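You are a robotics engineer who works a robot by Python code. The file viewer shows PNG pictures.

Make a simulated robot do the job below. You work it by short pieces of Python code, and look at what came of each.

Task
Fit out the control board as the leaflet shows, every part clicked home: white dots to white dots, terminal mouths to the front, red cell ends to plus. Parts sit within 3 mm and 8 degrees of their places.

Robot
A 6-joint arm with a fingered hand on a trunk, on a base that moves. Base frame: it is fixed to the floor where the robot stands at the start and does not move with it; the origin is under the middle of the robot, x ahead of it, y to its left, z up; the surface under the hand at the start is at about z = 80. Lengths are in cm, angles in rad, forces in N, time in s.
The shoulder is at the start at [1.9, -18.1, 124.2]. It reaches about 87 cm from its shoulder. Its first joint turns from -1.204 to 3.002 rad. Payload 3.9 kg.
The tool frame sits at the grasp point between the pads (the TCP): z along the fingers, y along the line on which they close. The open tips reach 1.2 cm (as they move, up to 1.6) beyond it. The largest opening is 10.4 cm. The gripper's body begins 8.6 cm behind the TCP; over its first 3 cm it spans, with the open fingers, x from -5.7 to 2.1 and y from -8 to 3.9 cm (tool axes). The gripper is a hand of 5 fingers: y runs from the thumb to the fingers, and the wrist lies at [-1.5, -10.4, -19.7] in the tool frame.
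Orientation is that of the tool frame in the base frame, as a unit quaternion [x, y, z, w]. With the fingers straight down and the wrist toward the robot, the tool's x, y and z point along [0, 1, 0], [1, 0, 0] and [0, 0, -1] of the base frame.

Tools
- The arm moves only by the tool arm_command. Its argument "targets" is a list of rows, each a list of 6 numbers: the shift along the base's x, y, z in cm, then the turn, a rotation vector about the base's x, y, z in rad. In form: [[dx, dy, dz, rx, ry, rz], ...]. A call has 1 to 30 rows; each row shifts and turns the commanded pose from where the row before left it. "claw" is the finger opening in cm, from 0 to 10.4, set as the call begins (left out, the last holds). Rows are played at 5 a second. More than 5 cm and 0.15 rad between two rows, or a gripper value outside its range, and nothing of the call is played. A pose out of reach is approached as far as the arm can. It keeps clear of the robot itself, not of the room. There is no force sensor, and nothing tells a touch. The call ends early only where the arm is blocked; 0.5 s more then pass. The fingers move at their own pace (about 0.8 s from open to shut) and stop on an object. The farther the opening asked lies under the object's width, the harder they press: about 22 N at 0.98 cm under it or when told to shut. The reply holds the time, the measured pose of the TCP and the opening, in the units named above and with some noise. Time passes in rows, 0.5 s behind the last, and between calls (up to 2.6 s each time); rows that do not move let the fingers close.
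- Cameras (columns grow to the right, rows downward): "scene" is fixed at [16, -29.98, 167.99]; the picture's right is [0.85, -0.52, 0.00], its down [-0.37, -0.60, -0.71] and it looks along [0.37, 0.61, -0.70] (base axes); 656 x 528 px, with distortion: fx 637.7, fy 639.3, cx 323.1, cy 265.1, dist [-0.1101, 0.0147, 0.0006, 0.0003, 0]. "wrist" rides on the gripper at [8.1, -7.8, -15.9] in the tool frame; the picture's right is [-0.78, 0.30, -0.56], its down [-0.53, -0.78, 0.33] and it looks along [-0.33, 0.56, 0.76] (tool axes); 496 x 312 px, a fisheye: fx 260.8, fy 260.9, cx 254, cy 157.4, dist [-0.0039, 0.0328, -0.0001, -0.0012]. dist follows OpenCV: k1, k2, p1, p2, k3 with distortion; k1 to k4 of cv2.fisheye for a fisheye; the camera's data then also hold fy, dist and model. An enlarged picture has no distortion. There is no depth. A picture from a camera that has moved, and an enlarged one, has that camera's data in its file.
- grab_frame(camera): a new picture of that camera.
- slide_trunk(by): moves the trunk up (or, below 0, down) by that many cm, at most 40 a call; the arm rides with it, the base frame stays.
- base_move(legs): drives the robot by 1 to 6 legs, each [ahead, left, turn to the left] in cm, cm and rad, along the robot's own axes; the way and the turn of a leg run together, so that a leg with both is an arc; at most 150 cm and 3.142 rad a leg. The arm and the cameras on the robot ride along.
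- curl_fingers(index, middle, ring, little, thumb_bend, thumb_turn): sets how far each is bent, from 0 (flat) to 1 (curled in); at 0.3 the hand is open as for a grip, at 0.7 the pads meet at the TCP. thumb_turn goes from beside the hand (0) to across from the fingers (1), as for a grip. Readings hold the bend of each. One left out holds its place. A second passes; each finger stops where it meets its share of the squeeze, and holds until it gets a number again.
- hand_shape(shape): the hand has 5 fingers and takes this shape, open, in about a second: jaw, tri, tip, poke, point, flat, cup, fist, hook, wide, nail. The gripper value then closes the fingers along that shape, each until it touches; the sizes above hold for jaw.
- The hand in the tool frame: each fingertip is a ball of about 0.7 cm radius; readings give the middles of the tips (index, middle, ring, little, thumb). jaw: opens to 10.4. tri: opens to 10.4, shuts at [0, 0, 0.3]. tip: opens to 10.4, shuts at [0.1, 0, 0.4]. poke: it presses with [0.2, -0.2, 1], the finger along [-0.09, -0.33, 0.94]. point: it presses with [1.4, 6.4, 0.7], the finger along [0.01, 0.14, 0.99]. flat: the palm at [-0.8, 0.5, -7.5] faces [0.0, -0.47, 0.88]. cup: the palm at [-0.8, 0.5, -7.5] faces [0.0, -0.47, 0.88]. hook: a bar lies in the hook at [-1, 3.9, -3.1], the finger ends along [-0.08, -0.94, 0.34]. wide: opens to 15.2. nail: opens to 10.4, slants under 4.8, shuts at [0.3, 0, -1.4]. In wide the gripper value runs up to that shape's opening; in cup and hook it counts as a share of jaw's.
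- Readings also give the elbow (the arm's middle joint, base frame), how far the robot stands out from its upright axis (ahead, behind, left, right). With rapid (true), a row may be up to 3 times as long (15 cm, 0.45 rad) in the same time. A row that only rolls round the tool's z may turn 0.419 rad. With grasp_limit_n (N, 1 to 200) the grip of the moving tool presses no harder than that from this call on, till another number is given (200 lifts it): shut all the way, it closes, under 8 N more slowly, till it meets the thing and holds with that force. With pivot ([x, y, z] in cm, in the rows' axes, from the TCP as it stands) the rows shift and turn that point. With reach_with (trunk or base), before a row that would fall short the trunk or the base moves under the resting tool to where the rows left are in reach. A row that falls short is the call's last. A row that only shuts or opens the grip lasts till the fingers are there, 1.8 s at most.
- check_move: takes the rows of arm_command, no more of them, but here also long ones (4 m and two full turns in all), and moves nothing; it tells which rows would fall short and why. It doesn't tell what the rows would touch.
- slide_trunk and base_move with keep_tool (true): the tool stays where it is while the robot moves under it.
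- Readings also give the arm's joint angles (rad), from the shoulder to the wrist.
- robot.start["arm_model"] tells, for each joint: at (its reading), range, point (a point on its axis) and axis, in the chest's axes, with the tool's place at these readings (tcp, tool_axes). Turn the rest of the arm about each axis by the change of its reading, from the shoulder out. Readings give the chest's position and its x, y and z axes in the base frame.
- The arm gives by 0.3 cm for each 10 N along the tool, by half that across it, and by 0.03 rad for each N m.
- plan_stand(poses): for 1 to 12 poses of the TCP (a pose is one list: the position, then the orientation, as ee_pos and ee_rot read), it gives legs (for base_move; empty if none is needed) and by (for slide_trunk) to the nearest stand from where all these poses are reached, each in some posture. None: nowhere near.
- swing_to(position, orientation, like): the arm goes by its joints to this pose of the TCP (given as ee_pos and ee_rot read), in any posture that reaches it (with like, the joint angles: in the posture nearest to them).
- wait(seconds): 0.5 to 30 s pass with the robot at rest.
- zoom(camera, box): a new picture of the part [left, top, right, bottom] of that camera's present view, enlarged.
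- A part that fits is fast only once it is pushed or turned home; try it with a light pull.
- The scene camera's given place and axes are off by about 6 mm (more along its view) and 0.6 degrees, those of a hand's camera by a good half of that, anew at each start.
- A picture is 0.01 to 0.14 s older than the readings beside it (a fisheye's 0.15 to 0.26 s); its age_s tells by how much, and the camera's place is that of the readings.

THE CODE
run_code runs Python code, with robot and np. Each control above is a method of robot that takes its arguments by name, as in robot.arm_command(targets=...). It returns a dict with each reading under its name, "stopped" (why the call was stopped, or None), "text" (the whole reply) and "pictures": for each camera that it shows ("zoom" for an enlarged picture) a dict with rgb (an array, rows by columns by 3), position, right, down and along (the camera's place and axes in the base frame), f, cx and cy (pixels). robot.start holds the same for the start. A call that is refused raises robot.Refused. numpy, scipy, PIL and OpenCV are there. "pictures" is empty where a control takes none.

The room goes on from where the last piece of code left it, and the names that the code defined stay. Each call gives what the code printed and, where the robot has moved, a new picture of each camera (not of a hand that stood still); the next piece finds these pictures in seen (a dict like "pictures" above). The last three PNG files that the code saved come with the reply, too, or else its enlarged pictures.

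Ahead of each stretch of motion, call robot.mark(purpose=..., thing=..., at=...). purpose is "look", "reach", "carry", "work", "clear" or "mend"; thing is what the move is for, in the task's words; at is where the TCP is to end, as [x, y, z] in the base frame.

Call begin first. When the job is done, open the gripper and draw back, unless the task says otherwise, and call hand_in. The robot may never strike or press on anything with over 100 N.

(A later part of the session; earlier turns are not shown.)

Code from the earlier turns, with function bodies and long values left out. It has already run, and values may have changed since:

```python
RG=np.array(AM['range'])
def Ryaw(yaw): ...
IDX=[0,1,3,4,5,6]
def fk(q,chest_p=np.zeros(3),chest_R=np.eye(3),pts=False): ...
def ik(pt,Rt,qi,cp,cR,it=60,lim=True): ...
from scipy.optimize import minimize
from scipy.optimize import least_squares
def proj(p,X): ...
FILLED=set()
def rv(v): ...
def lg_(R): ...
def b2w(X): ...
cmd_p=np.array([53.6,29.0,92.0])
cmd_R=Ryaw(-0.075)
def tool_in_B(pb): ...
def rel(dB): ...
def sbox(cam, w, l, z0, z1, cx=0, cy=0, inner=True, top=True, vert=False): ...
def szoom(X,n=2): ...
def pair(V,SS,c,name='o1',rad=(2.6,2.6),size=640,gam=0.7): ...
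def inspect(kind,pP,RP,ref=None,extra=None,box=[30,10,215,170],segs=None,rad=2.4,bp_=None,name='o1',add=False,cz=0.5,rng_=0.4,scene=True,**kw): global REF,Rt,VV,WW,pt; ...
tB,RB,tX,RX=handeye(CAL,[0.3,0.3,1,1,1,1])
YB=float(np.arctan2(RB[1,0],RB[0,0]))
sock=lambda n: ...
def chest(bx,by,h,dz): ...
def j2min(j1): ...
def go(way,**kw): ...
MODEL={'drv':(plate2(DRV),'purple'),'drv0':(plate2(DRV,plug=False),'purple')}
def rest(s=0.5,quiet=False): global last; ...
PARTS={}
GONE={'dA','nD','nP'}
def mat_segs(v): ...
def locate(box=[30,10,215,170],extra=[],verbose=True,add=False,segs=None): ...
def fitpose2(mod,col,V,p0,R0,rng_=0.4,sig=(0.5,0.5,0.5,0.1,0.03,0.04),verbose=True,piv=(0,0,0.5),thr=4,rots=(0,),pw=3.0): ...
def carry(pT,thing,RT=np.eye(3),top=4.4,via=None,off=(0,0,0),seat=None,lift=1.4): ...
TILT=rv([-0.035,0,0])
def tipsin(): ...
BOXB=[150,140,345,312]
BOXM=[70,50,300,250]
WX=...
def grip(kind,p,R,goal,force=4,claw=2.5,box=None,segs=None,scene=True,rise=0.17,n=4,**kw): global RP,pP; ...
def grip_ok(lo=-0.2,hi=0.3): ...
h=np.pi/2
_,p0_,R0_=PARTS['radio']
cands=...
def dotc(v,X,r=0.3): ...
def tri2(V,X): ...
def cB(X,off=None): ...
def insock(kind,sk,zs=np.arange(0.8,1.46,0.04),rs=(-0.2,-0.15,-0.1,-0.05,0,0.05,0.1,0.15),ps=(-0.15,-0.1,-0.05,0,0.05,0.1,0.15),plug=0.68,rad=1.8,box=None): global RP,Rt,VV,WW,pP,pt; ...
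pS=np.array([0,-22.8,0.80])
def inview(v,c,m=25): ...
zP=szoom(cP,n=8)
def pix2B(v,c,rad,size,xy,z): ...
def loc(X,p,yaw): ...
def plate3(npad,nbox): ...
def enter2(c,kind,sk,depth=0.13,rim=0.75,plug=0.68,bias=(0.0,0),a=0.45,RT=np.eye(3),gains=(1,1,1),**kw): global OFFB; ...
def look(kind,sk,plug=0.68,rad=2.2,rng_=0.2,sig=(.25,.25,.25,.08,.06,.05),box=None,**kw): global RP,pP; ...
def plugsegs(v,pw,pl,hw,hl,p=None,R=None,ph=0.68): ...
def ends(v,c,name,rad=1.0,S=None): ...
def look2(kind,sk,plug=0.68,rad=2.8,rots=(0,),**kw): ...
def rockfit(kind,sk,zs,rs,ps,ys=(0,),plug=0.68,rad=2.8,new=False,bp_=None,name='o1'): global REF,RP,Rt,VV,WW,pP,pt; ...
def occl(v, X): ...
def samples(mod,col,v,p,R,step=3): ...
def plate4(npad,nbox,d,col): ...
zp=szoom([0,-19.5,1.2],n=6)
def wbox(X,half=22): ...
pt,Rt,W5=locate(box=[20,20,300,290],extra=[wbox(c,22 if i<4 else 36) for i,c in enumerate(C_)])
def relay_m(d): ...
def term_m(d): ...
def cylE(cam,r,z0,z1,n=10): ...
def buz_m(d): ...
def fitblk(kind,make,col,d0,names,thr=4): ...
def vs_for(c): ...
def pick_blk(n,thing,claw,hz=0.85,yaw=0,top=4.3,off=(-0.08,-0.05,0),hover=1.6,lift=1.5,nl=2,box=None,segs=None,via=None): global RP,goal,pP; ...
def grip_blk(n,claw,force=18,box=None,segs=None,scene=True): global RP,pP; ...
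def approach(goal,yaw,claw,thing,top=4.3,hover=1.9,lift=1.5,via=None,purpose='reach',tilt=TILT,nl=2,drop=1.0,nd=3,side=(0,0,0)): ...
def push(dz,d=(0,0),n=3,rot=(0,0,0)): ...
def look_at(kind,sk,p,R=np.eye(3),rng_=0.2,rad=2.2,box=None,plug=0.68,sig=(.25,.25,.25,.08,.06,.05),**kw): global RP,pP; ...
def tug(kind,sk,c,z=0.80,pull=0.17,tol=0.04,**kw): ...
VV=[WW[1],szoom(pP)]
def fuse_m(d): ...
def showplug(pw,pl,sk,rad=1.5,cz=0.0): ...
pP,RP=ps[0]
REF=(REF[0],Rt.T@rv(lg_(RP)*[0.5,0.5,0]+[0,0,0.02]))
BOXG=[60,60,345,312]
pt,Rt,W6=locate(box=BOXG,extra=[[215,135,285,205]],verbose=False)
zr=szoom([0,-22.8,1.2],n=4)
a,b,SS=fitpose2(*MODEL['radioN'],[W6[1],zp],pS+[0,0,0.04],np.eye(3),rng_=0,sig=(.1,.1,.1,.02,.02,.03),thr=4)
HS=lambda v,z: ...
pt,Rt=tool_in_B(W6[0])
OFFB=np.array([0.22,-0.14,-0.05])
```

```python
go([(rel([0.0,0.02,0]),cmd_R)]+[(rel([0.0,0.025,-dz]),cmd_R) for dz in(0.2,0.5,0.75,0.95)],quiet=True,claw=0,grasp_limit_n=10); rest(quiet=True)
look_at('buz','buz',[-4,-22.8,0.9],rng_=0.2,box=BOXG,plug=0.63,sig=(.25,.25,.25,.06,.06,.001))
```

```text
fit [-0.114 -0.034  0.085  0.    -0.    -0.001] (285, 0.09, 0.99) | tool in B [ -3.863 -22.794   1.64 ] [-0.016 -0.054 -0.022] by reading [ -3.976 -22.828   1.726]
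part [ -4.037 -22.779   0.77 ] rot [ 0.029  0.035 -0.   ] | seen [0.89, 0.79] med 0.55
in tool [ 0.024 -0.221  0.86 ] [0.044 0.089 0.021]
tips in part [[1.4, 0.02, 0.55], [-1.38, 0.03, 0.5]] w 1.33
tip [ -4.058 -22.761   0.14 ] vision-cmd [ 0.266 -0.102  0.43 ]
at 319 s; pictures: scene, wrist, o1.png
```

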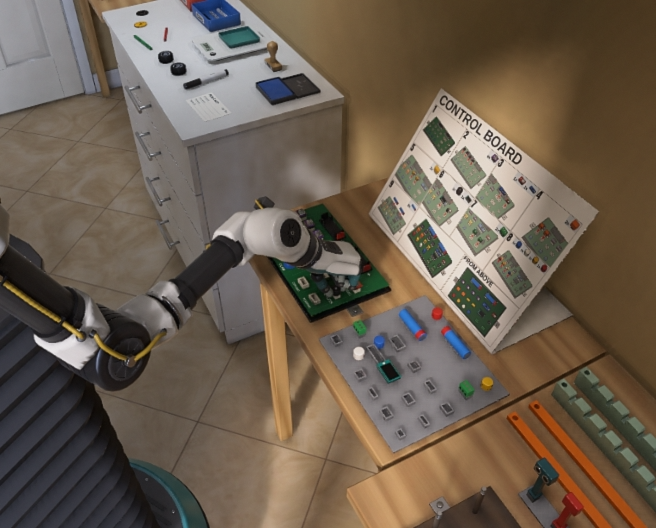

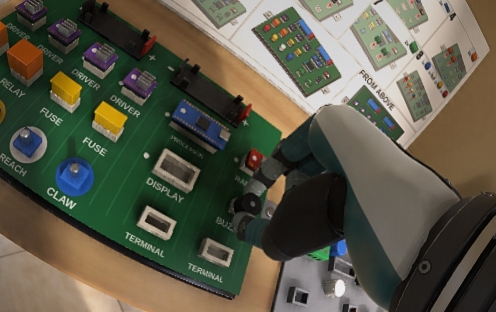

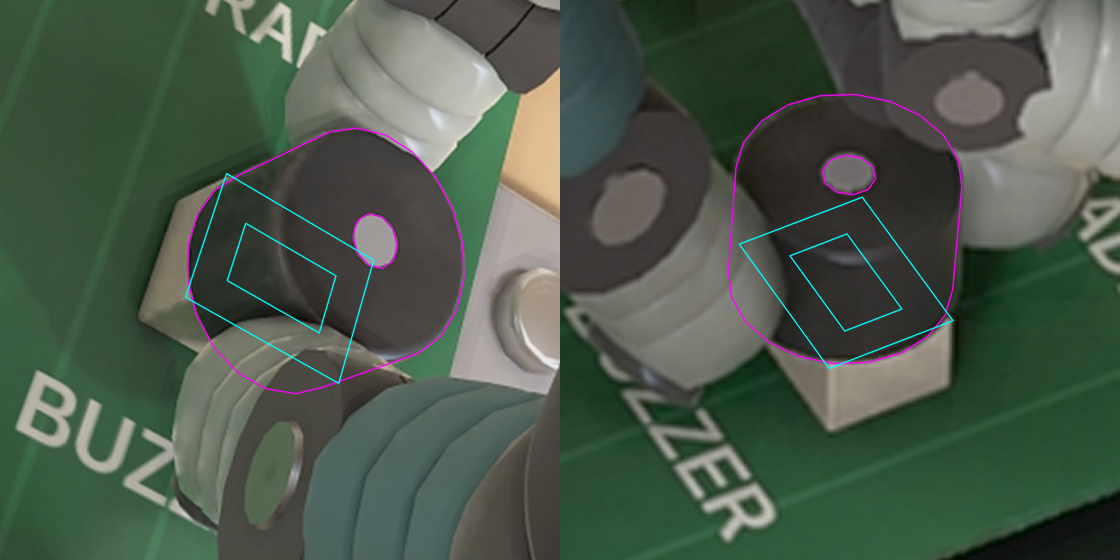

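```python
tug('buz','buz',(-4,-22.8),z=0.76,pull=0.2,box=BOXG,plug=0.63,sig=(.25,.25,.25,.02,.02,.001))
```

```text
fit [-0.018 -0.007  0.055  0.    -0.001  0.001] (284, 0.09, 0.99) | tool in B [ -3.914 -22.868   1.811] [-0.017 -0.05  -0.02 ] by reading [ -3.933 -22.875   1.866]
part [ -3.998 -22.799   0.74 ] rot [ 0.001  0.002 -0.   ] | seen [0.81, 0.85] med 0.62
in tool [ 0.084 -0.139  1.064] [0.018 0.052 0.02 ]
tips in part [[1.32, -0.05, 0.69], [-1.42, 0.04, 0.68]] w 1.21
tip [ -3.999 -22.799   0.11 ] vision-cmd [ 0.214 -0.176 -0.125]
at 321 s; pictures: scene, wrist, o1.png
```

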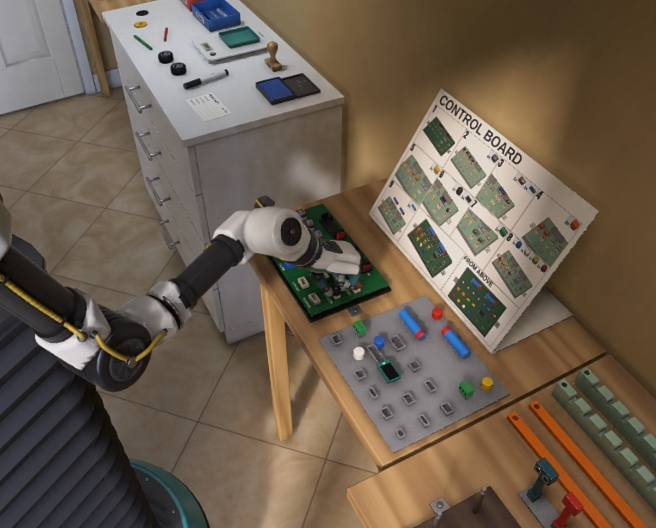

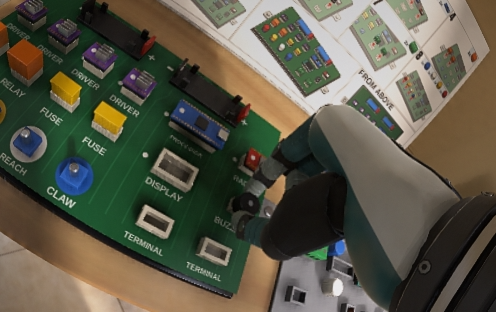

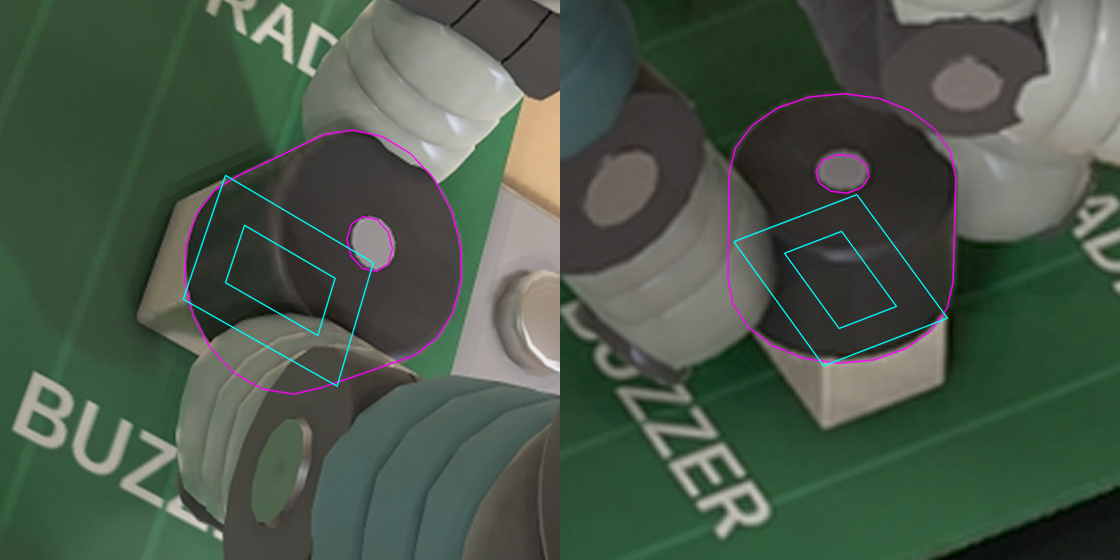

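```python
FILLED.add('buz'); OFFB=np.array([0.24,-0.14,-0.05])
robot.mark(purpose='mend',thing='radio',at=b2w([0,-22.95,2.4]).round(1).tolist())
R0=cmd_R; R1=Ryaw(YB)@TILT; wv=lg_(R1@R0.T)
W=[([-3.92,-22.87,1.9],0),([-3.92,-22.87,2.6],0),([-3.7,-22.88,3.35],0.2),([-2.0,-22.92,3.55],0.6),([-0.2,-22.98,3.45],1)]
go([(cB(x),rv(wv*a)@R0) for x,a in W],quiet=True,claw=2.4,grasp_limit_n=22)
go([(cB([0.04,-23.0,z]),R1) for z in(3.3,2.9,2.5,2.15,1.9)],quiet=True,claw=0.25); rest(quiet=True)
look_at('radioN','radio',[0,-22.8,0.82],rng_=0.1,box=BOXG,sig=(.1,.1,.1,.02,.02,.03))
```

```text
fit [ 0.019  0.041  0.017 -0.    -0.     0.001] (310, 0.11, 0.99) | tool in B [  0.025 -22.97    2.22 ] [ 0.007 -0.037  0.001] by reading [  0.043 -22.93    2.237]
part [  0.02  -22.778   0.779] rot [ 0.012 -0.005  0.013] | seen [0.61, 0.69] med 0.48
in tool [ 0.182 -0.057  1.441] [0.005 0.032 0.012]
tips in part [[0.85, -0.14, 1.11], [-0.96, -0.15, 1.28]] w 0.75
tip [  0.024 -22.77    0.099] vision-cmd [ 0.225 -0.11   0.27 ]
at 325 s; pictures: scene, wrist, o1.png
```

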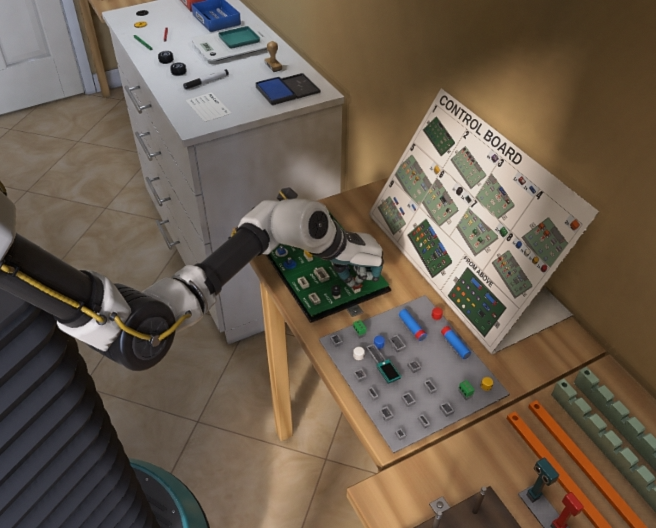

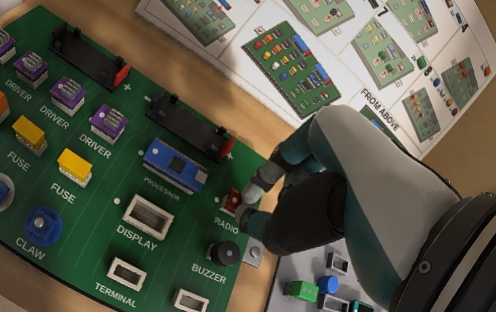

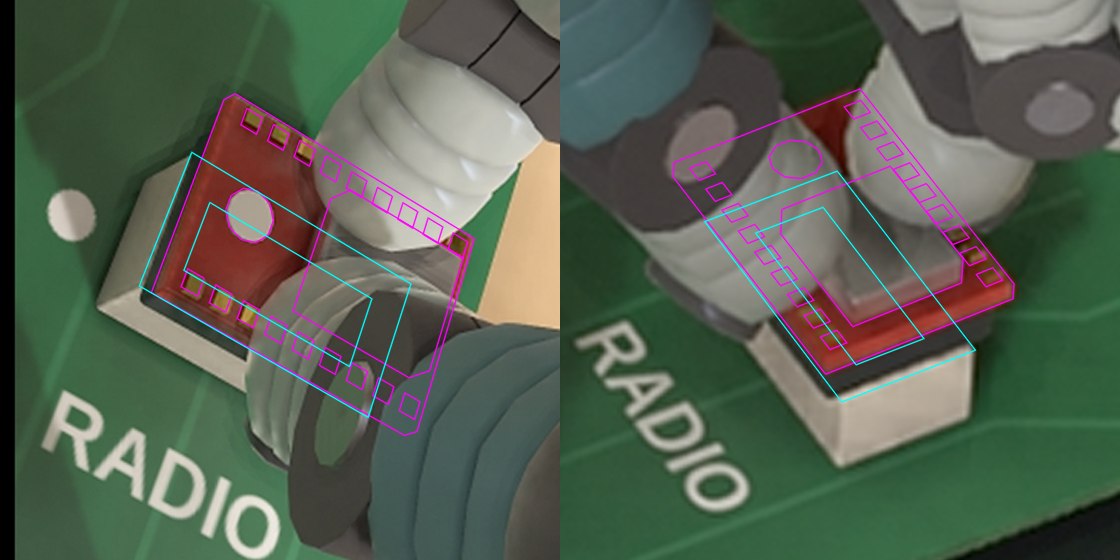

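```python
print('before',dotc(W6[1],np.array([0,-22.04,1.49]))[0],'now',dotc(VV[0],np.array([0,-22.04,1.49]))[0])
push(0.3,n=2)
look_at('radioN','radio',[0,-22.8,0.8],rng_=0,box=BOXG,sig=(.1,.1,.1,.02,.02,.03))
print('now',dotc(VV[0],np.array([0,-22.04,1.49]))[0])
```

```text
before [  0.021 -22.085   1.49 ] now [ -0.005 -22.041   1.49 ]
fit [ 0.018  0.052  0.013  0.    -0.     0.001] (310, 0.1, 0.99) | tool in B [  0.043 -22.96    2.174] [ 0.01  -0.039  0.001] by reading [  0.062 -22.908   2.187]
part [  0.005 -22.766   0.768] rot [ 0.002 -0.008  0.014] | seen [0.62, 0.72] med 0.43
in tool [ 0.181 -0.093  1.405] [-0.007  0.031  0.013]
tips in part [[0.78, -0.12, 1.04], [-0.92, -0.17, 1.25]] w 0.75
tip [  0.011 -22.764   0.088] vision-cmd [ 0.243 -0.1    0.524]
now [ -0.028 -22.012   1.49 ]
at 326 s; pictures: scene, wrist, o1.png
```

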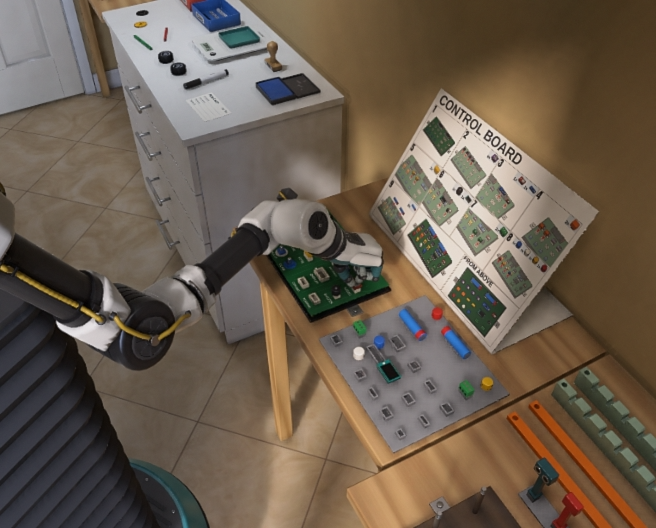

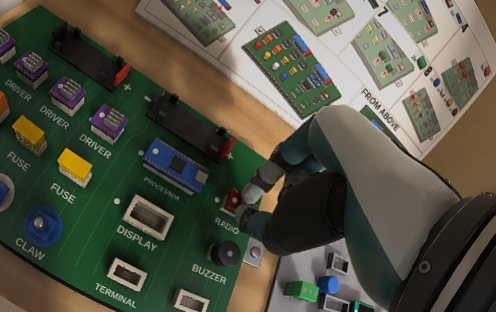

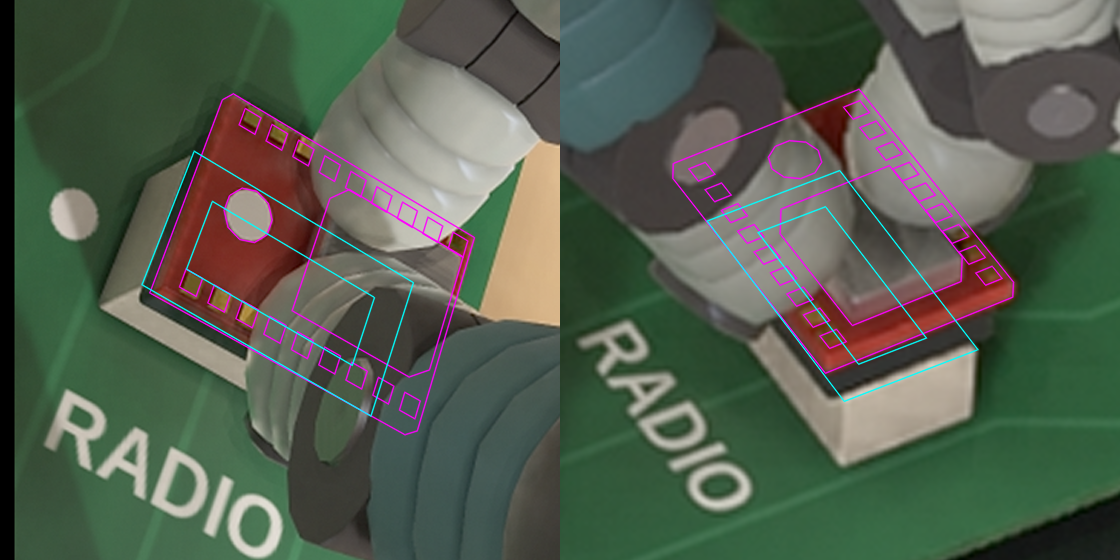

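```python
PRE=0
_,p,R=PARTS['disp']
# unload first so that the fingers don't slide down as they open
go([(rel([0,0,0.7]),cmd_R),(rel([0,0,1.5]),cmd_R)],quiet=True)
goal=p+[0.03,-0.03,0.57]
approach(goal+[-0.03,0.17,0],-0.022,3.3,'display',top=4.0,hover=1.6,nl=0)
pP,RP=inspect('disp',p,R,box=BOXM,segs=mat_segs,rng_=0.1,rad=3.5,sig=(.1,.1,.05,.02,.02,.03),thr=3,cz=1.0,bp_=[200,155,295,255]); tipsin(); print('vision-cmd',pt-RB.T@(cmd_p-tB))
USEOCC=False
zr2=szoom([0,-22.8,1.2],n=8); print('scene dot before',dotc(zp,np.array([0,-22.04,1.49]))[0],'now',dotc(zr2,np.array([0,-22.04,1.49]))[0],'proc',dotc(zp,np.array([0,-15.28,1.49]))[0],dotc(zr2,np.array([0,-15.28,1.49]))[0])
USEOCC=True
pair([zp,zr2],[[],[]],pS+[0,0,0.2],rad=(1.9,1.9),size=600,gam=0.55,name='o2')
```

```text
t 331.0 ee [57.4  18.25 83.69] ee-cmd [ 0.09  -0.246  0.19 ] [0.007 0.001 0.006] w 3.11 tips [0.11, 2.29, 0.42] [0.01, -2.46, 0.39]
fit [ 0.053 -0.047  0.007  0.001 -0.001  0.001] (834, 0.26, 0.82) | tool in B [ -4.251 -41.924   1.993] [ 0.006 -0.033 -0.018] by reading [ -4.198 -41.971   2.001]
part [ -4.299 -41.882  -0.348] rot [-0.005 -0.001 -0.021] | seen [0.71, 0.93] med 0.28
in tool [ 0.026 -0.125  2.338] [-0.011  0.032 -0.003]
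tips in part [[2.35, 0.07, 2.0], [-2.4, -0.05, 1.87]] w 3.11
vision-cmd [ 0.055 -0.191  0.182]
scene dot before [  0.01  -22.016   1.49 ] now [ -0.029 -22.038   1.49 ] proc [ -0.039 -15.292   1.49 ] [ -0.033 -15.292   1.49 ]
at 331 s; pictures: scene, wrist, o1.png, o2.png
```

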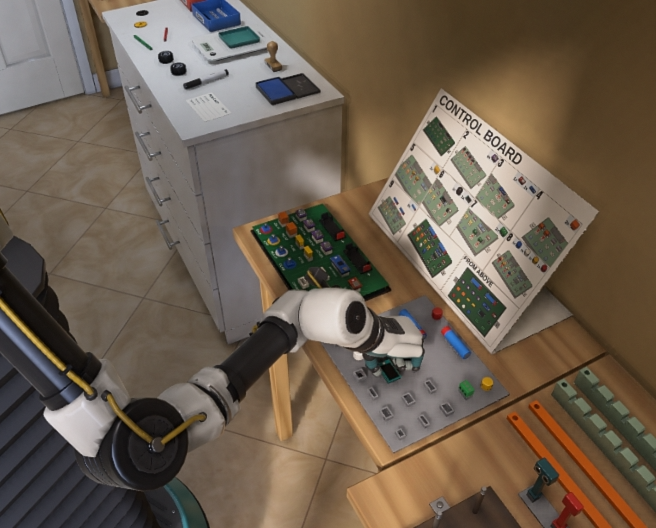

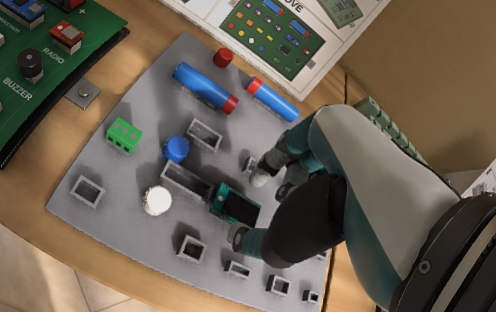

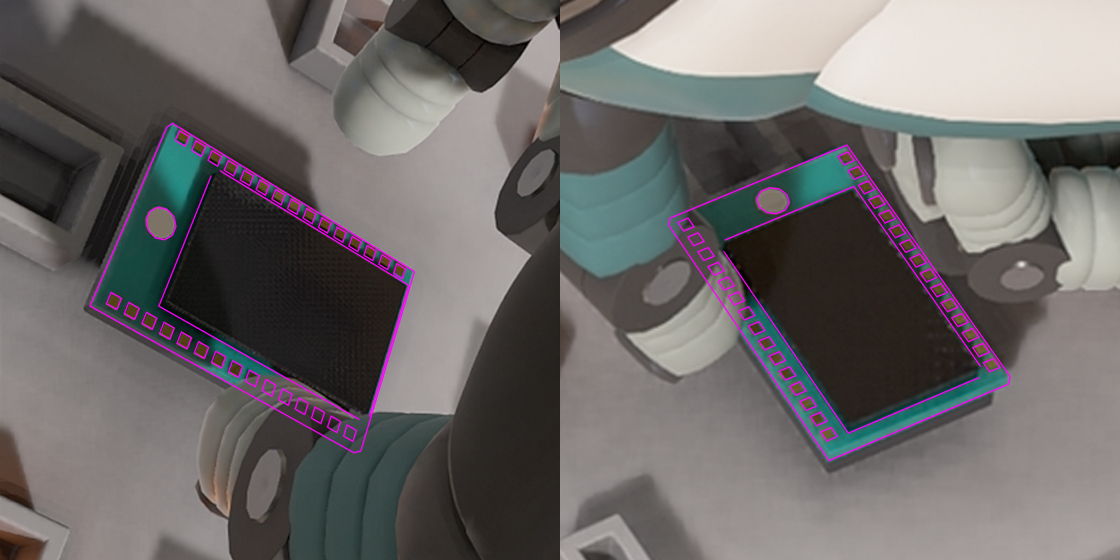

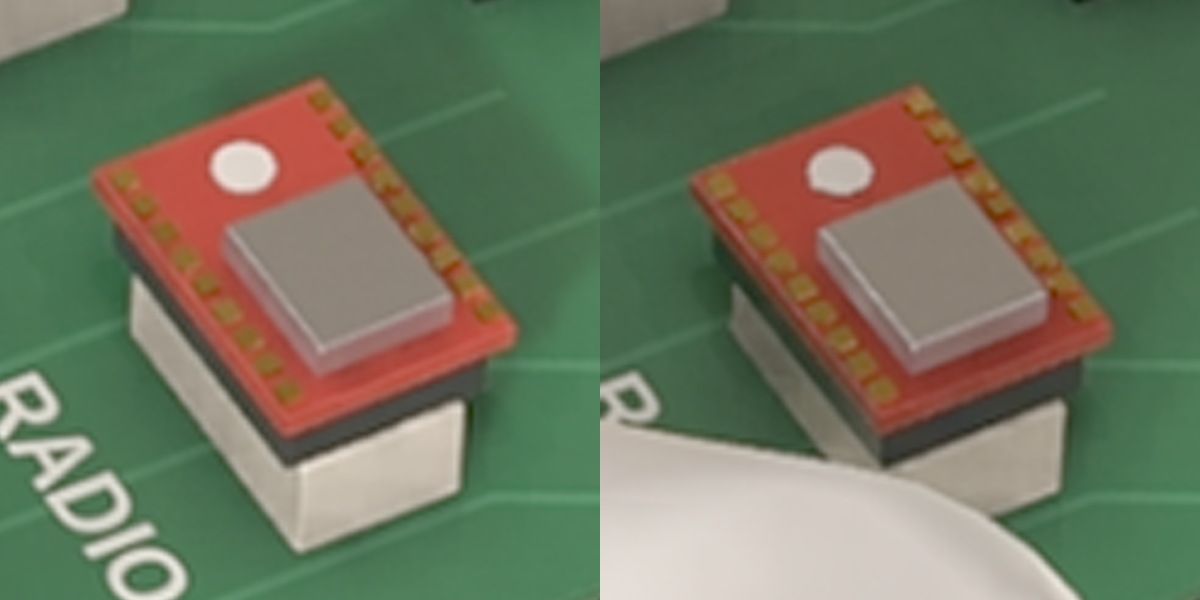

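```python
p,R=pP.copy(),RP.copy(); goal=p+[0.04,-0.05,0.6]
BOXD=[200,155,295,255]
grip('disp',p,R,goal,force=4,claw=3.3,bp_=BOXD); grip_ok(); print('tool',pt); assert np.linalg.norm(lg_(RP))<0.1
GONE.add('disp'); OFFB=np.array([0.23,-0.14,-0.04])
REF=(REF[0],Rt.T@rv(lg_(RP)*[1,1,0]+[0,0,-0.022]))
carry([-4,-17.1,1.8],'display',off=-OFFB,top=4.3)
look('disp','disp',rad=2.8,bp_=BOXD,box=BOXG)
pt,Rt,W6=locate(box=BOXG,extra=[[250,130,310,190]],verbose=False)
```

```text
t 333.8 ee [57.42 18.2  81.85] ee-cmd [ 0.119 -0.289  0.091] [0.007 0.001 0.006] w 1.84 tips [-0.01, 1.57, 0.45] [0.02, -1.9, 0.33]
fit [ 0.103  0.019 -0.054  0.    -0.002  0.001] (885, 0.25, 0.85) | tool in B [ -4.277 -42.039   0.215] [ 0.006 -0.032 -0.018] by reading [ -4.174 -42.02    0.161]
part [ -4.384 -41.873  -0.214] rot [-0.026 -0.01  -0.009] | seen [0.59, 0.43] med 0.29
in tool [ 0.161 -0.124  0.426] [-0.032  0.022  0.009]
tips in part [[1.69, -0.19, 0.01], [-1.78, -0.13, 0.05]] w 1.84
tool [ -4.277 -42.039   0.215]
t 337.3 ee [59.55 42.72 84.13] ee-cmd [ 0.161 -0.287  0.171] [-0.001 -0.003 -0.005] w 1.78 tips [0.02, 1.6, 0.51] [0.06, -1.9, 0.31]
fit [-0.087 -0.065  0.197 -0.    -0.    -0.   ] (171, 0.1, 0.95) | tool in B [ -3.845 -17.343   2.237] [ 0.032 -0.024 -0.001] by reading [ -3.932 -17.408   2.434]
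part [ -3.973 -17.083   1.833] rot [ 0.012  0.025 -0.025] | seen [0.75, 0.58] med 0.29
in tool [ 0.247 -0.138  0.408] [-0.021  0.049 -0.024]
tips in part [[1.75, -0.18, -0.02], [-1.76, -0.23, 0.01]] w 1.78
tip [ -3.99  -17.075   1.154] vision-cmd [ 0.27  -0.208 -0.027]
at 337 s; pictures: scene, wrist, o1.png
```

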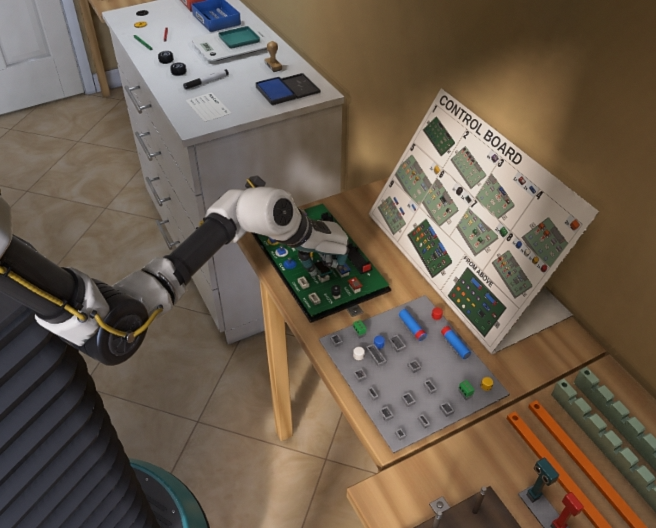

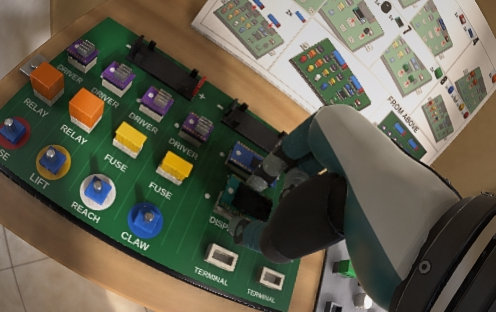

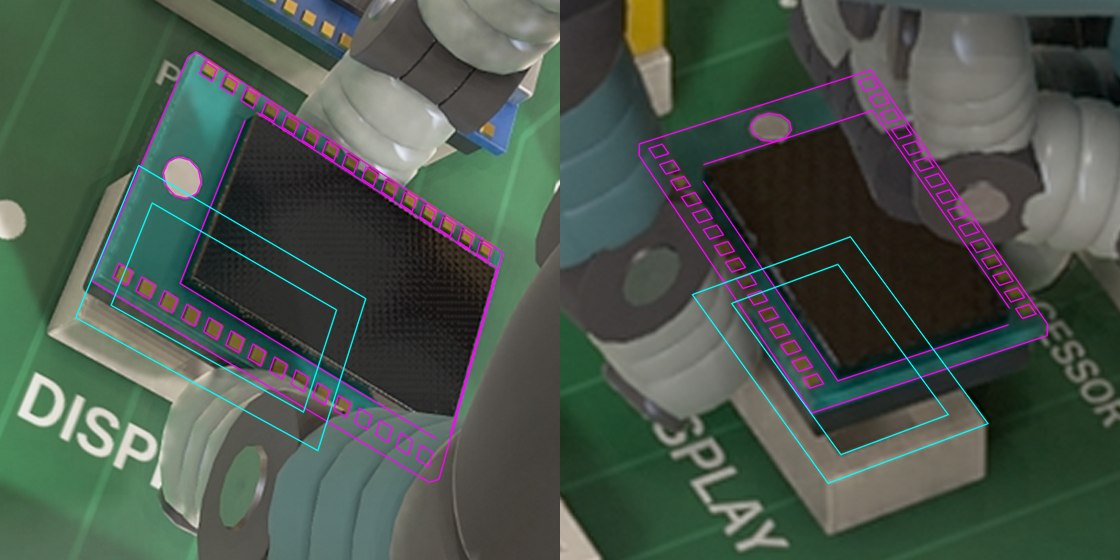

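```python
pt,Rt=tool_in_B(W6[0])
robot.mark(purpose='work',thing='display',at=b2w([-4,-17.1,2.3]).round(1).tolist())
OFFB=np.array([0.25,-0.16,-0.04])
enter2((-4,-17.1),'disp','disp',depth=0.12,rad=2.8,bp_=BOXD,box=BOXG,a=0.6,gains=(0.5,0.7,1),bias=(0,0.01),sig=(.25,.25,.25,.15,.06,.05),rots=(0,0.08))
```

```text
fit [-0.103 -0.017 -0.103  0.    -0.     0.001] (176, 0.13, 0.95) | tool in B [ -3.889 -17.386   1.808] [ 0.032 -0.03   0.026] by reading [ -3.993 -17.403   1.704]
part [ -3.995 -17.163   1.505] rot [0.094 0.035 0.039] | seen [0.73, 0.58] med 0.32
in tool [ 0.216 -0.109  0.306] [0.063 0.064 0.011]
tips in part [[1.74, -0.14, 0.07], [-1.8, -0.18, -0.14]] w 1.89
tip [ -4.02  -17.099   0.828] vision-cmd [ 0.24  -0.226  0.058]
at 339 s; pictures: scene, wrist, o1.png
```

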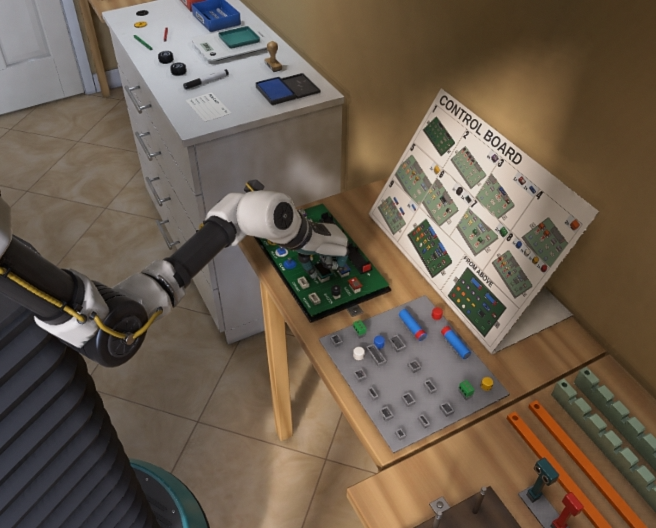

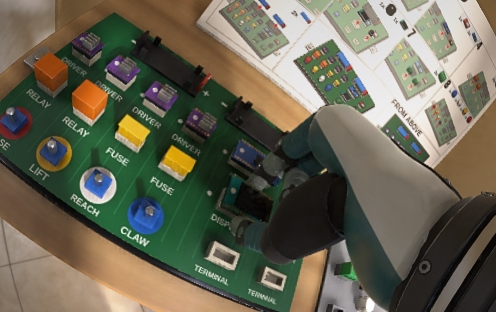

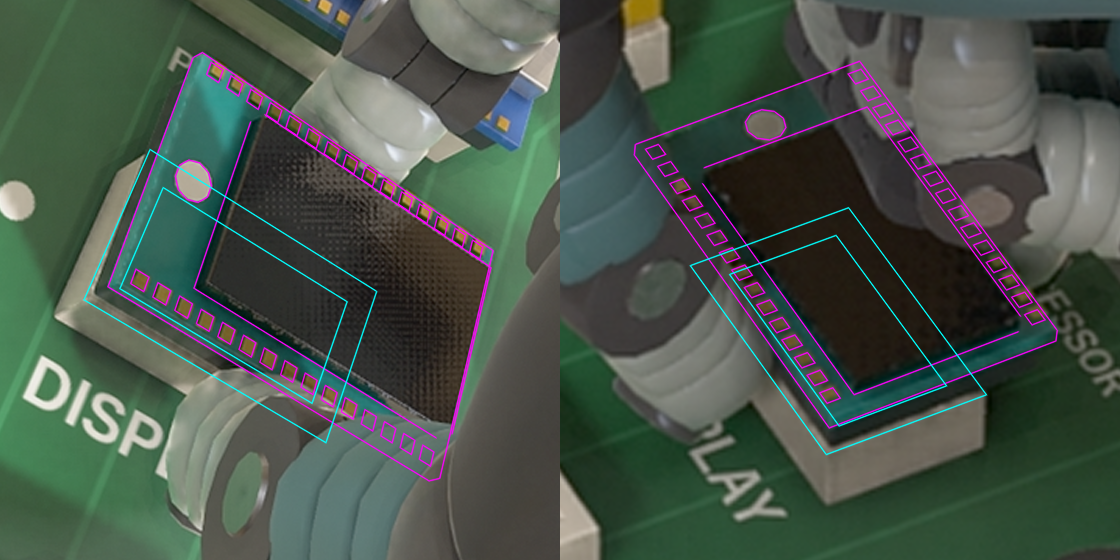

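```python
R1=rv(RB@np.array([-0.02,0,-0.03]))@cmd_R
go([(rel([0.01,0.07,0]),R1),(rel([0.01,0.11,-0.1]),R1),(rel([0.01,0.12,-0.22]),R1)],quiet=True); rest(quiet=True)
look('disp','disp',rad=2.8,bp_=BOXD,box=BOXG,sig=(.25,.25,.25,.15,.06,.05),rots=(-0.1,0,0.1))
```

```text
fit [-0.14   0.065  0.064  0.    -0.    -0.   ] (168, 0.12, 0.95) | tool in B [ -3.864 -17.308   1.67 ] [ 0.009 -0.034 -0.001] by reading [ -4.005 -17.243   1.734]
part [ -4.014 -17.089   1.4  ] rot [0.004 0.021 0.007] | seen [0.73, 0.64] med 0.26
in tool [ 0.216 -0.159  0.267] [-0.005  0.054  0.008]
tips in part [[1.79, -0.14, 0.0], [-1.75, -0.18, -0.17]] w 1.85
tip [ -4.028 -17.087   0.721] vision-cmd [ 0.255 -0.269  0.141]
at 340 s; pictures: scene, wrist, o1.png
```

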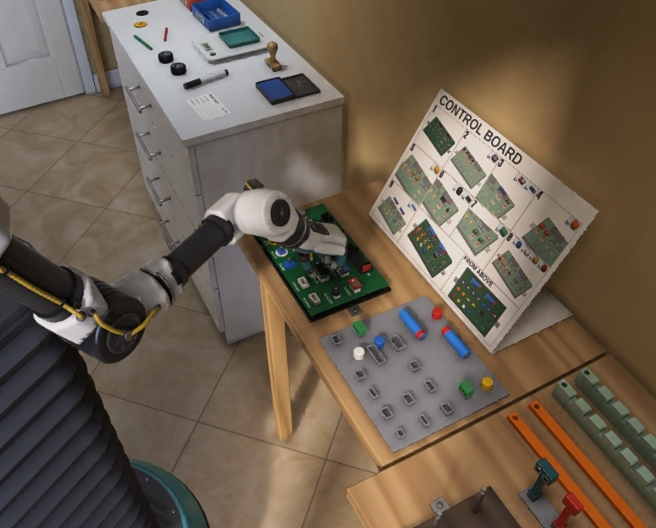

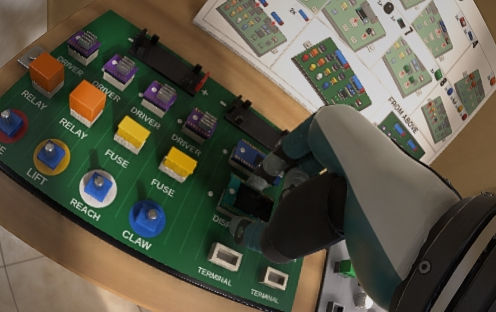

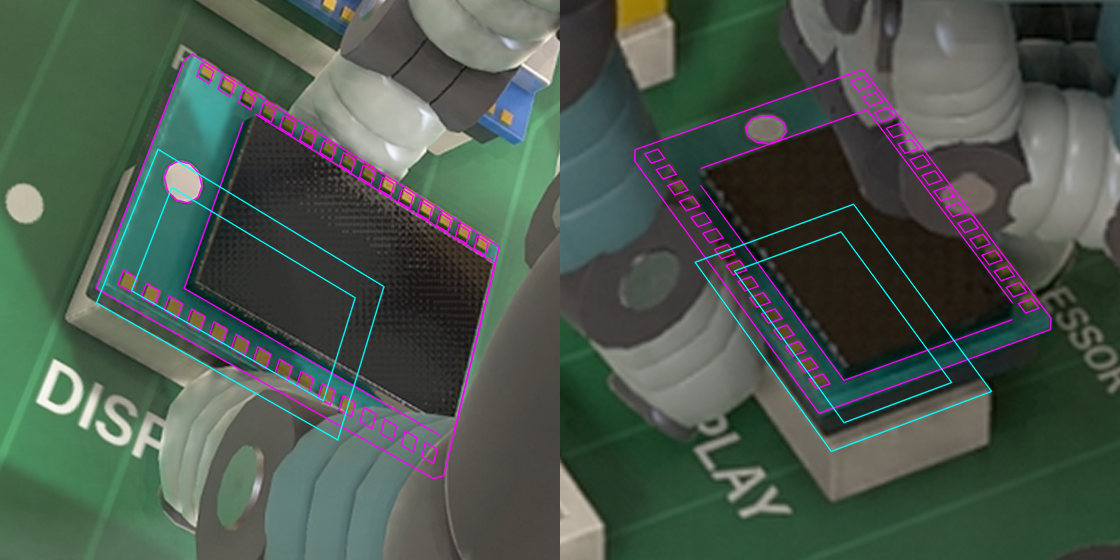

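```python
OFFB=np.array([0.25,-0.2,-0.04])
go([(cB([-3.97,-17.3,1.68]),cmd_R),(cB([-3.98,-17.28,2.6]),cmd_R),(cB([-3.98,-17.25,3.6]),cmd_R)],quiet=True,claw=3.1,grasp_limit_n=22); rest(quiet=True)
BOXB0=BOXB; BOXB=BOXG
rockfit('disp','disp',np.arange(0.65,0.87,0.05),np.arange(-0.2,0.21,0.05),np.arange(-0.3,0.31,0.05),new=True,bp_=[195,160,290,260])
```

```text
fit [-0.037 -0.031  0.108  0.    -0.    -0.001] (180, 0.09, 1.0) | tool in B [ -3.926 -17.249   3.546] [ 0.009 -0.034 -0.   ] by reading [ -3.962 -17.28    3.654]
0.346 [-0.002 -0.059  0.917  0.104  0.062  0.038]
0.346 [-0.002 -0.059  0.917  0.104  0.061  0.038]
part [ -3.954 -17.235   1.576] rot [0.094 0.075 0.048] | seen [0.38, 0.31] med 0.35
tip [ -4.006 -17.172   0.901] vision-cmd [ 0.304 -0.199 -0.094]
tips in part [[2.16, 0.1, 1.81], [-2.46, 0.19, 1.42]] w 2.93
at 342 s; pictures: scene, wrist, o1.png
```

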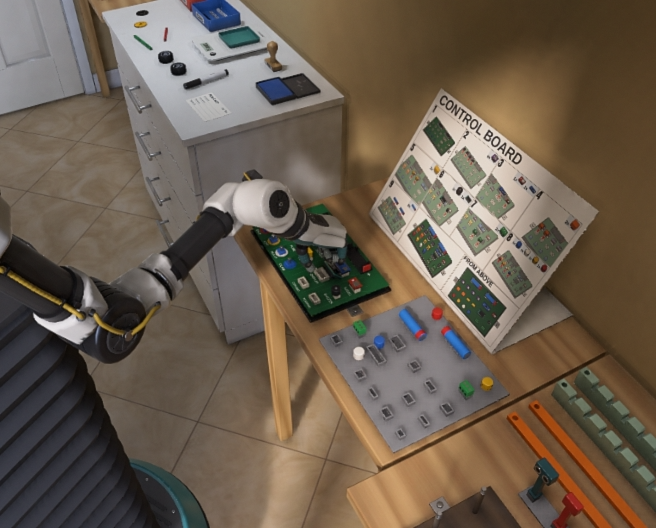

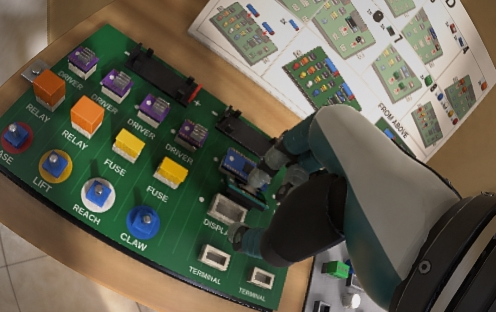

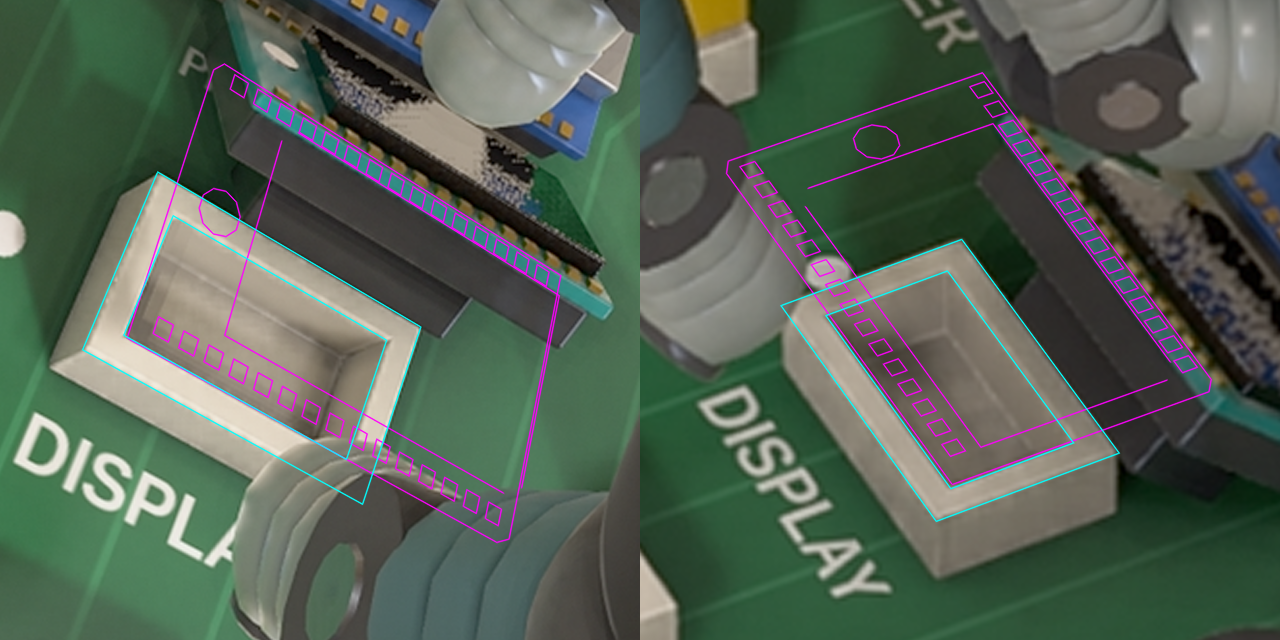

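```python
pt,Rt,W7=locate(box=BOXG,extra=[[205,150,285,230]])
zs_=szoom([-2.2,-17.1,0.8],n=8)
pair([W7[1],zs_],[[],[]],[-2.2,-17.2,0.9],rad=(3.0,3.4),size=780,gam=0.55,name='o1')
```

```text
fit [-0.037 -0.031  0.108  0.    -0.    -0.001] (180, 0.09, 0.99) | tool in B [ -3.926 -17.249   3.546] [ 0.009 -0.034 -0.   ] by reading [ -3.962 -17.28    3.654]
at 342 s; pictures: o1.png
```

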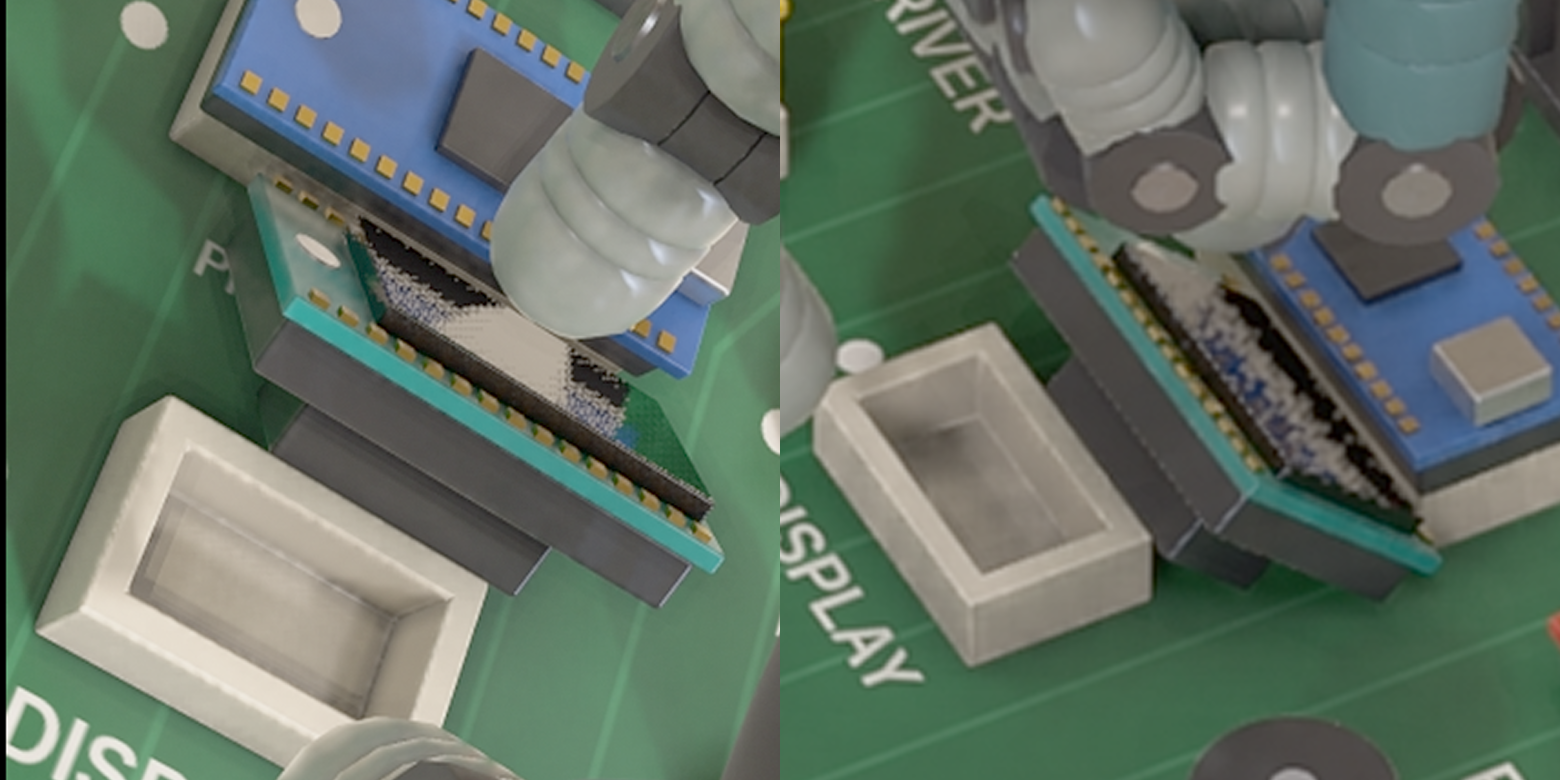

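```python
def unpair(v,c,rad,size,xy):
    uv=proj(v,np.array(c,float))[0]; pr=rad*v['f']/((np.array(c)-v['position'])@v['along']); return uv+(np.array(xy,float)-size/2)/(size/(2*pr))
c_=[-2.2,-17.2,0.9]
def pts3(d):
    hw,hl,pw,pl,hz,pz=d
    A=[((-1.29,2,.66),(297,297)),((-1.29,-2,.66),(723,555)),((1.29,2,.66),(262,175)),((-hw,hl,hz),(254,368)),((-hw,-hl,hz),(660,608)),((-pw,-pl,pz),(517,595)),((-pw,pl,pz),(270,450)),((0,1.634,.69),(318,250))]
    B=[((-1.29,-2,.66),(482,473)),((-1.29,2,.66),(263,195)),((1.29,-2,.66),(662,555)),((-hw,-hl,hz),(438,535)),((hw,-hl,hz),(603,600)),((-hw,hl,hz),(232,262)),((-pw,-pl,pz),(392,560)),((pw,-pl,pz),(467,590))]
    return A,B
def res(x):
    R=rv(x[3:6]); r=[]
    for v,rad,L in zip((W7[1],zs_),(3.0,3.4),pts3(x[6:])):
        sc_=v['f']/((np.array(c_)-v['position'])@v['along'])
        r.append(((proj(v,np.array([l[0] for l in L])@R.T+x[:3])-np.array([unpair(v,c_,rad,780,l[1]) for l in L]))/sc_).ravel())
    return np.concatenate(r)
s=least_squares(res,[-2,-17.3,0.8,0,0.8,0,1.17,1.88,0.55,1.15,0,-0.68]); print(s.x,abs(s.fun).max())
pF,RF=s.x[:3],rv(s.x[3:6]); dF=s.x[6:]
for n,X in dict(plate_hi=(-1.29,0,.66),plate_lo=(1.29,0,.66),head_hi=(-dF[0],0,dF[4]),head_lo=(dF[0],0,dF[4]),plug_hi=(-dF[2],0,dF[5]),plug_lo=(dF[2],0,dF[5]),endL=(0,2,0.25),endR=(0,-2,0.25)).items(): print(n,pF+RF@X)
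print(RF)
```

```text
[ -2.214 -17.709   0.854  -0.012   0.779   0.002   1.14    1.889   0.506   1.174  -0.     -0.698] 0.05156108002937746
plate_hi [ -2.668 -17.698   2.23 ]
plate_lo [ -0.832 -17.705   0.417]
head_hi [ -3.025 -17.705   1.654]
head_lo [ -1.404 -17.712   0.052]
plug_hi [ -3.064 -17.715   0.713]
plug_lo [ -2.344 -17.718   0.002]
endL [ -2.05  -15.706   1.012]
endR [ -2.027 -19.706   1.051]
[[ 0.711 -0.006  0.703]
 [-0.003  1.     0.011]
 [-0.703 -0.01   0.711]]
at 342 s; pictures: none, as the robot has not moved
```

```python
print(RG.T)
def marginR(pB,Rw,st,yaw):
    c,Rc=chest(*st); ptw=b2w(pB); q=np.array([0.0,0.2,0,1.7,0.0,-1.1,0.3+st[2]])
    for y in(yaw/2,yaw): q,e=ik(ptw,Ryaw(YB+y),q,c,Rc,25,lim=False)
    q,e=ik(ptw,Rw,q,c,Rc,30,lim=False)
    if e>1e-3: return -e,-e,q
    p,R,P,A=fk(q,c,Rc,True); J=np.r_[np.cross(A[IDX],p-P[IDX]).T/30,A[IDX].T]
    return min(np.min((q-RG[:,0])[IDX]),np.min((RG[:,1]-q)[IDX]),q[1]-j2min(q[0])),np.linalg.svd(J,compute_uv=False)[-1],q
stn=tuple(last['robot x, y, heading'])+(9.5,)
def Rtilt(yaw,a): return rv(RB@np.array([0,a,0]))@Ryaw(YB+yaw)@TILT
for yaw in(h,-h):
    for X,a in(((-2.2,-17.7,1.3),0.6),((-2.2,-17.7,1.3),0.39),((-2.2,-17.7,1.3),0.2),((-2.2,-17.7,1.3),0),((-4,-17.1,2),0),((-4,-17.1,2),-0.2),((-4,-17.1,2),-0.39),((-4,-17.1,2),-0.6),((-4,-17.1,2),-0.78)):
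        m,sv,q=marginR(X,Rtilt(yaw,a),stn,yaw); print(round(yaw,2),a,round(m,2),round(sv,2),q.round(2))
```

```text
[[-1.152 -0.401  0.     0.035 -2.862 -2.007 -3.002]
 [ 2.967  2.566  0.     2.513  2.862  2.007  3.002]]
1.57 0.6 -0.42 -0.42 [ 0.93  0.31  0.    0.37  0.93 -1.74 -1.32]
1.57 0.39 -0.3 -0.3 [ 0.93  0.31  0.    0.37  0.89 -1.6  -1.41]
1.57 0.2 -0.19 -0.19 [ 0.93  0.31  0.    0.37  0.88 -1.46 -1.49]
1.57 0 -0.04 -0.04 [ 0.85  0.31  0.    0.51  0.88 -1.33 -1.54]
1.57 0 0.59 0.11 [ 0.78  0.3   0.    0.64  0.89 -1.36 -1.47]
1.57 -0.2 0.53 0.26 [ 0.54  0.3   0.    1.06  0.84 -1.28 -1.4 ]
1.57 -0.39 0.47 0.35 [ 0.39  0.28  0.    1.27  0.77 -1.15 -1.41]
1.57 -0.6 0.4 0.37 [ 0.26  0.26  0.    1.4   0.68 -0.98 -1.47]
1.57 -0.78 0.33 0.34 [ 0.18  0.22  0.    1.46  0.61 -0.8  -1.56]
-1.57 0.6 -0.37 -0.37 [ 1.21  0.02  0.   -0.25 -0.3  -1.59  1.9 ]
-1.57 0.39 -0.28 -0.28 [ 1.2   0.01  0.   -0.25 -0.38 -1.48  2.03]
-1.57 0.2 -0.19 -0.19 [ 1.18 -0.01  0.   -0.25 -0.47 -1.38  2.18]
-1.57 0 -0.1 -0.1 [ 1.14 -0.04  0.   -0.25 -0.6  -1.27  2.36]
-1.57 0 -0.07 -0.07 [ 1.01 -0.06  0.    0.03 -0.6  -1.42  2.3 ]
-1.57 -0.2 -0.31 0.11 [ 1.11 -0.09  0.   -0.28 -0.78 -1.19  2.62]
-1.57 -0.39 -0.57 0.17 [ 1.17 -0.1   0.   -0.53 -1.01 -1.05  2.98]
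-1.57 -0.6 -0.67 0.2 [ 1.15 -0.11  0.   -0.64 -1.27 -1.03  3.34]
-1.57 -0.78 -0.67 0.2 [ 1.09 -0.11  0.   -0.63 -1.45 -1.08  3.59]
at 342 s; pictures: none, as the robot has not moved
```

```python
def scR(st,LR):
    o=1
    for X,yaw,a in LR:
        m,sv,q=marginR(X,Rtilt(yaw,a),st,yaw); o=min(o,m*3,sv)
    return o
def optR(LR,x0,fixdz=True,fev=200):
    def st_(v): return (v[0]*10,min(v[1]*10,49.5),v[2],9.5 if fixdz else min(v[3]*10,10))
    v0=np.array([x0[0]/10,x0[1]/10,x0[2],x0[3]/10])
    r=minimize(lambda v:-scR(st_(v),LR)+max(0,v[3]-1)+max(0,v[1]-4.95),v0,method='Nelder-Mead',options=dict(maxfev=fev,initial_simplex=v0+np.r_[np.zeros((1,4)),np.diag([0.4,-0.4,0.12,-0.4])]))
    return np.round(st_(r.x),2),round(-r.fun,3)
LT=[((-4.1,-31.7,0.8),0,0),((4.9,-50.9,0.8),0,0),((4.9,-50.9,3.3),0,0),((-8,-17.4,1.8),0,0),((-8,-17.4,4),0,0),((-8,-22,1.8),0,0)]
for a1 in(0.39,0.25,0.1):
    LRc=[((-2.2,-17.7,1.3),h,a1),((-1.5,-17.7,3.5),h,a1),((-4,-17.1,2),h,a1-0.78),((-4,-17.1,3.5),h,a1-0.78),((-4,-17.1,2.5),h,0),((-4,-17.1,4),0,0)]
    print(a1,optR(LRc+LT,(3,46,0.48,9.5)),optR(LRc+LT,(0,44,0.48,3),False))
```

```text
0.39 (array([ 6.44, 49.5 ,  0.56,  9.5 ]), np.float64(0.109)) (array([ 3.11, 49.29,  0.36, -4.13]), np.float64(0.156))
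0.25 (array([ 5.15, 49.5 ,  0.51,  9.5 ]), np.float64(0.163)) (array([-0.19, 44.46,  0.42, -4.76]), np.float64(0.185))
0.1 (array([ 2.05, 44.38,  0.55,  9.5 ]), np.float64(0.2)) (array([-0.23, 43.09,  0.48,  1.87]), np.float64(0.226))
at 342 s; pictures: none, as the robot has not moved
```

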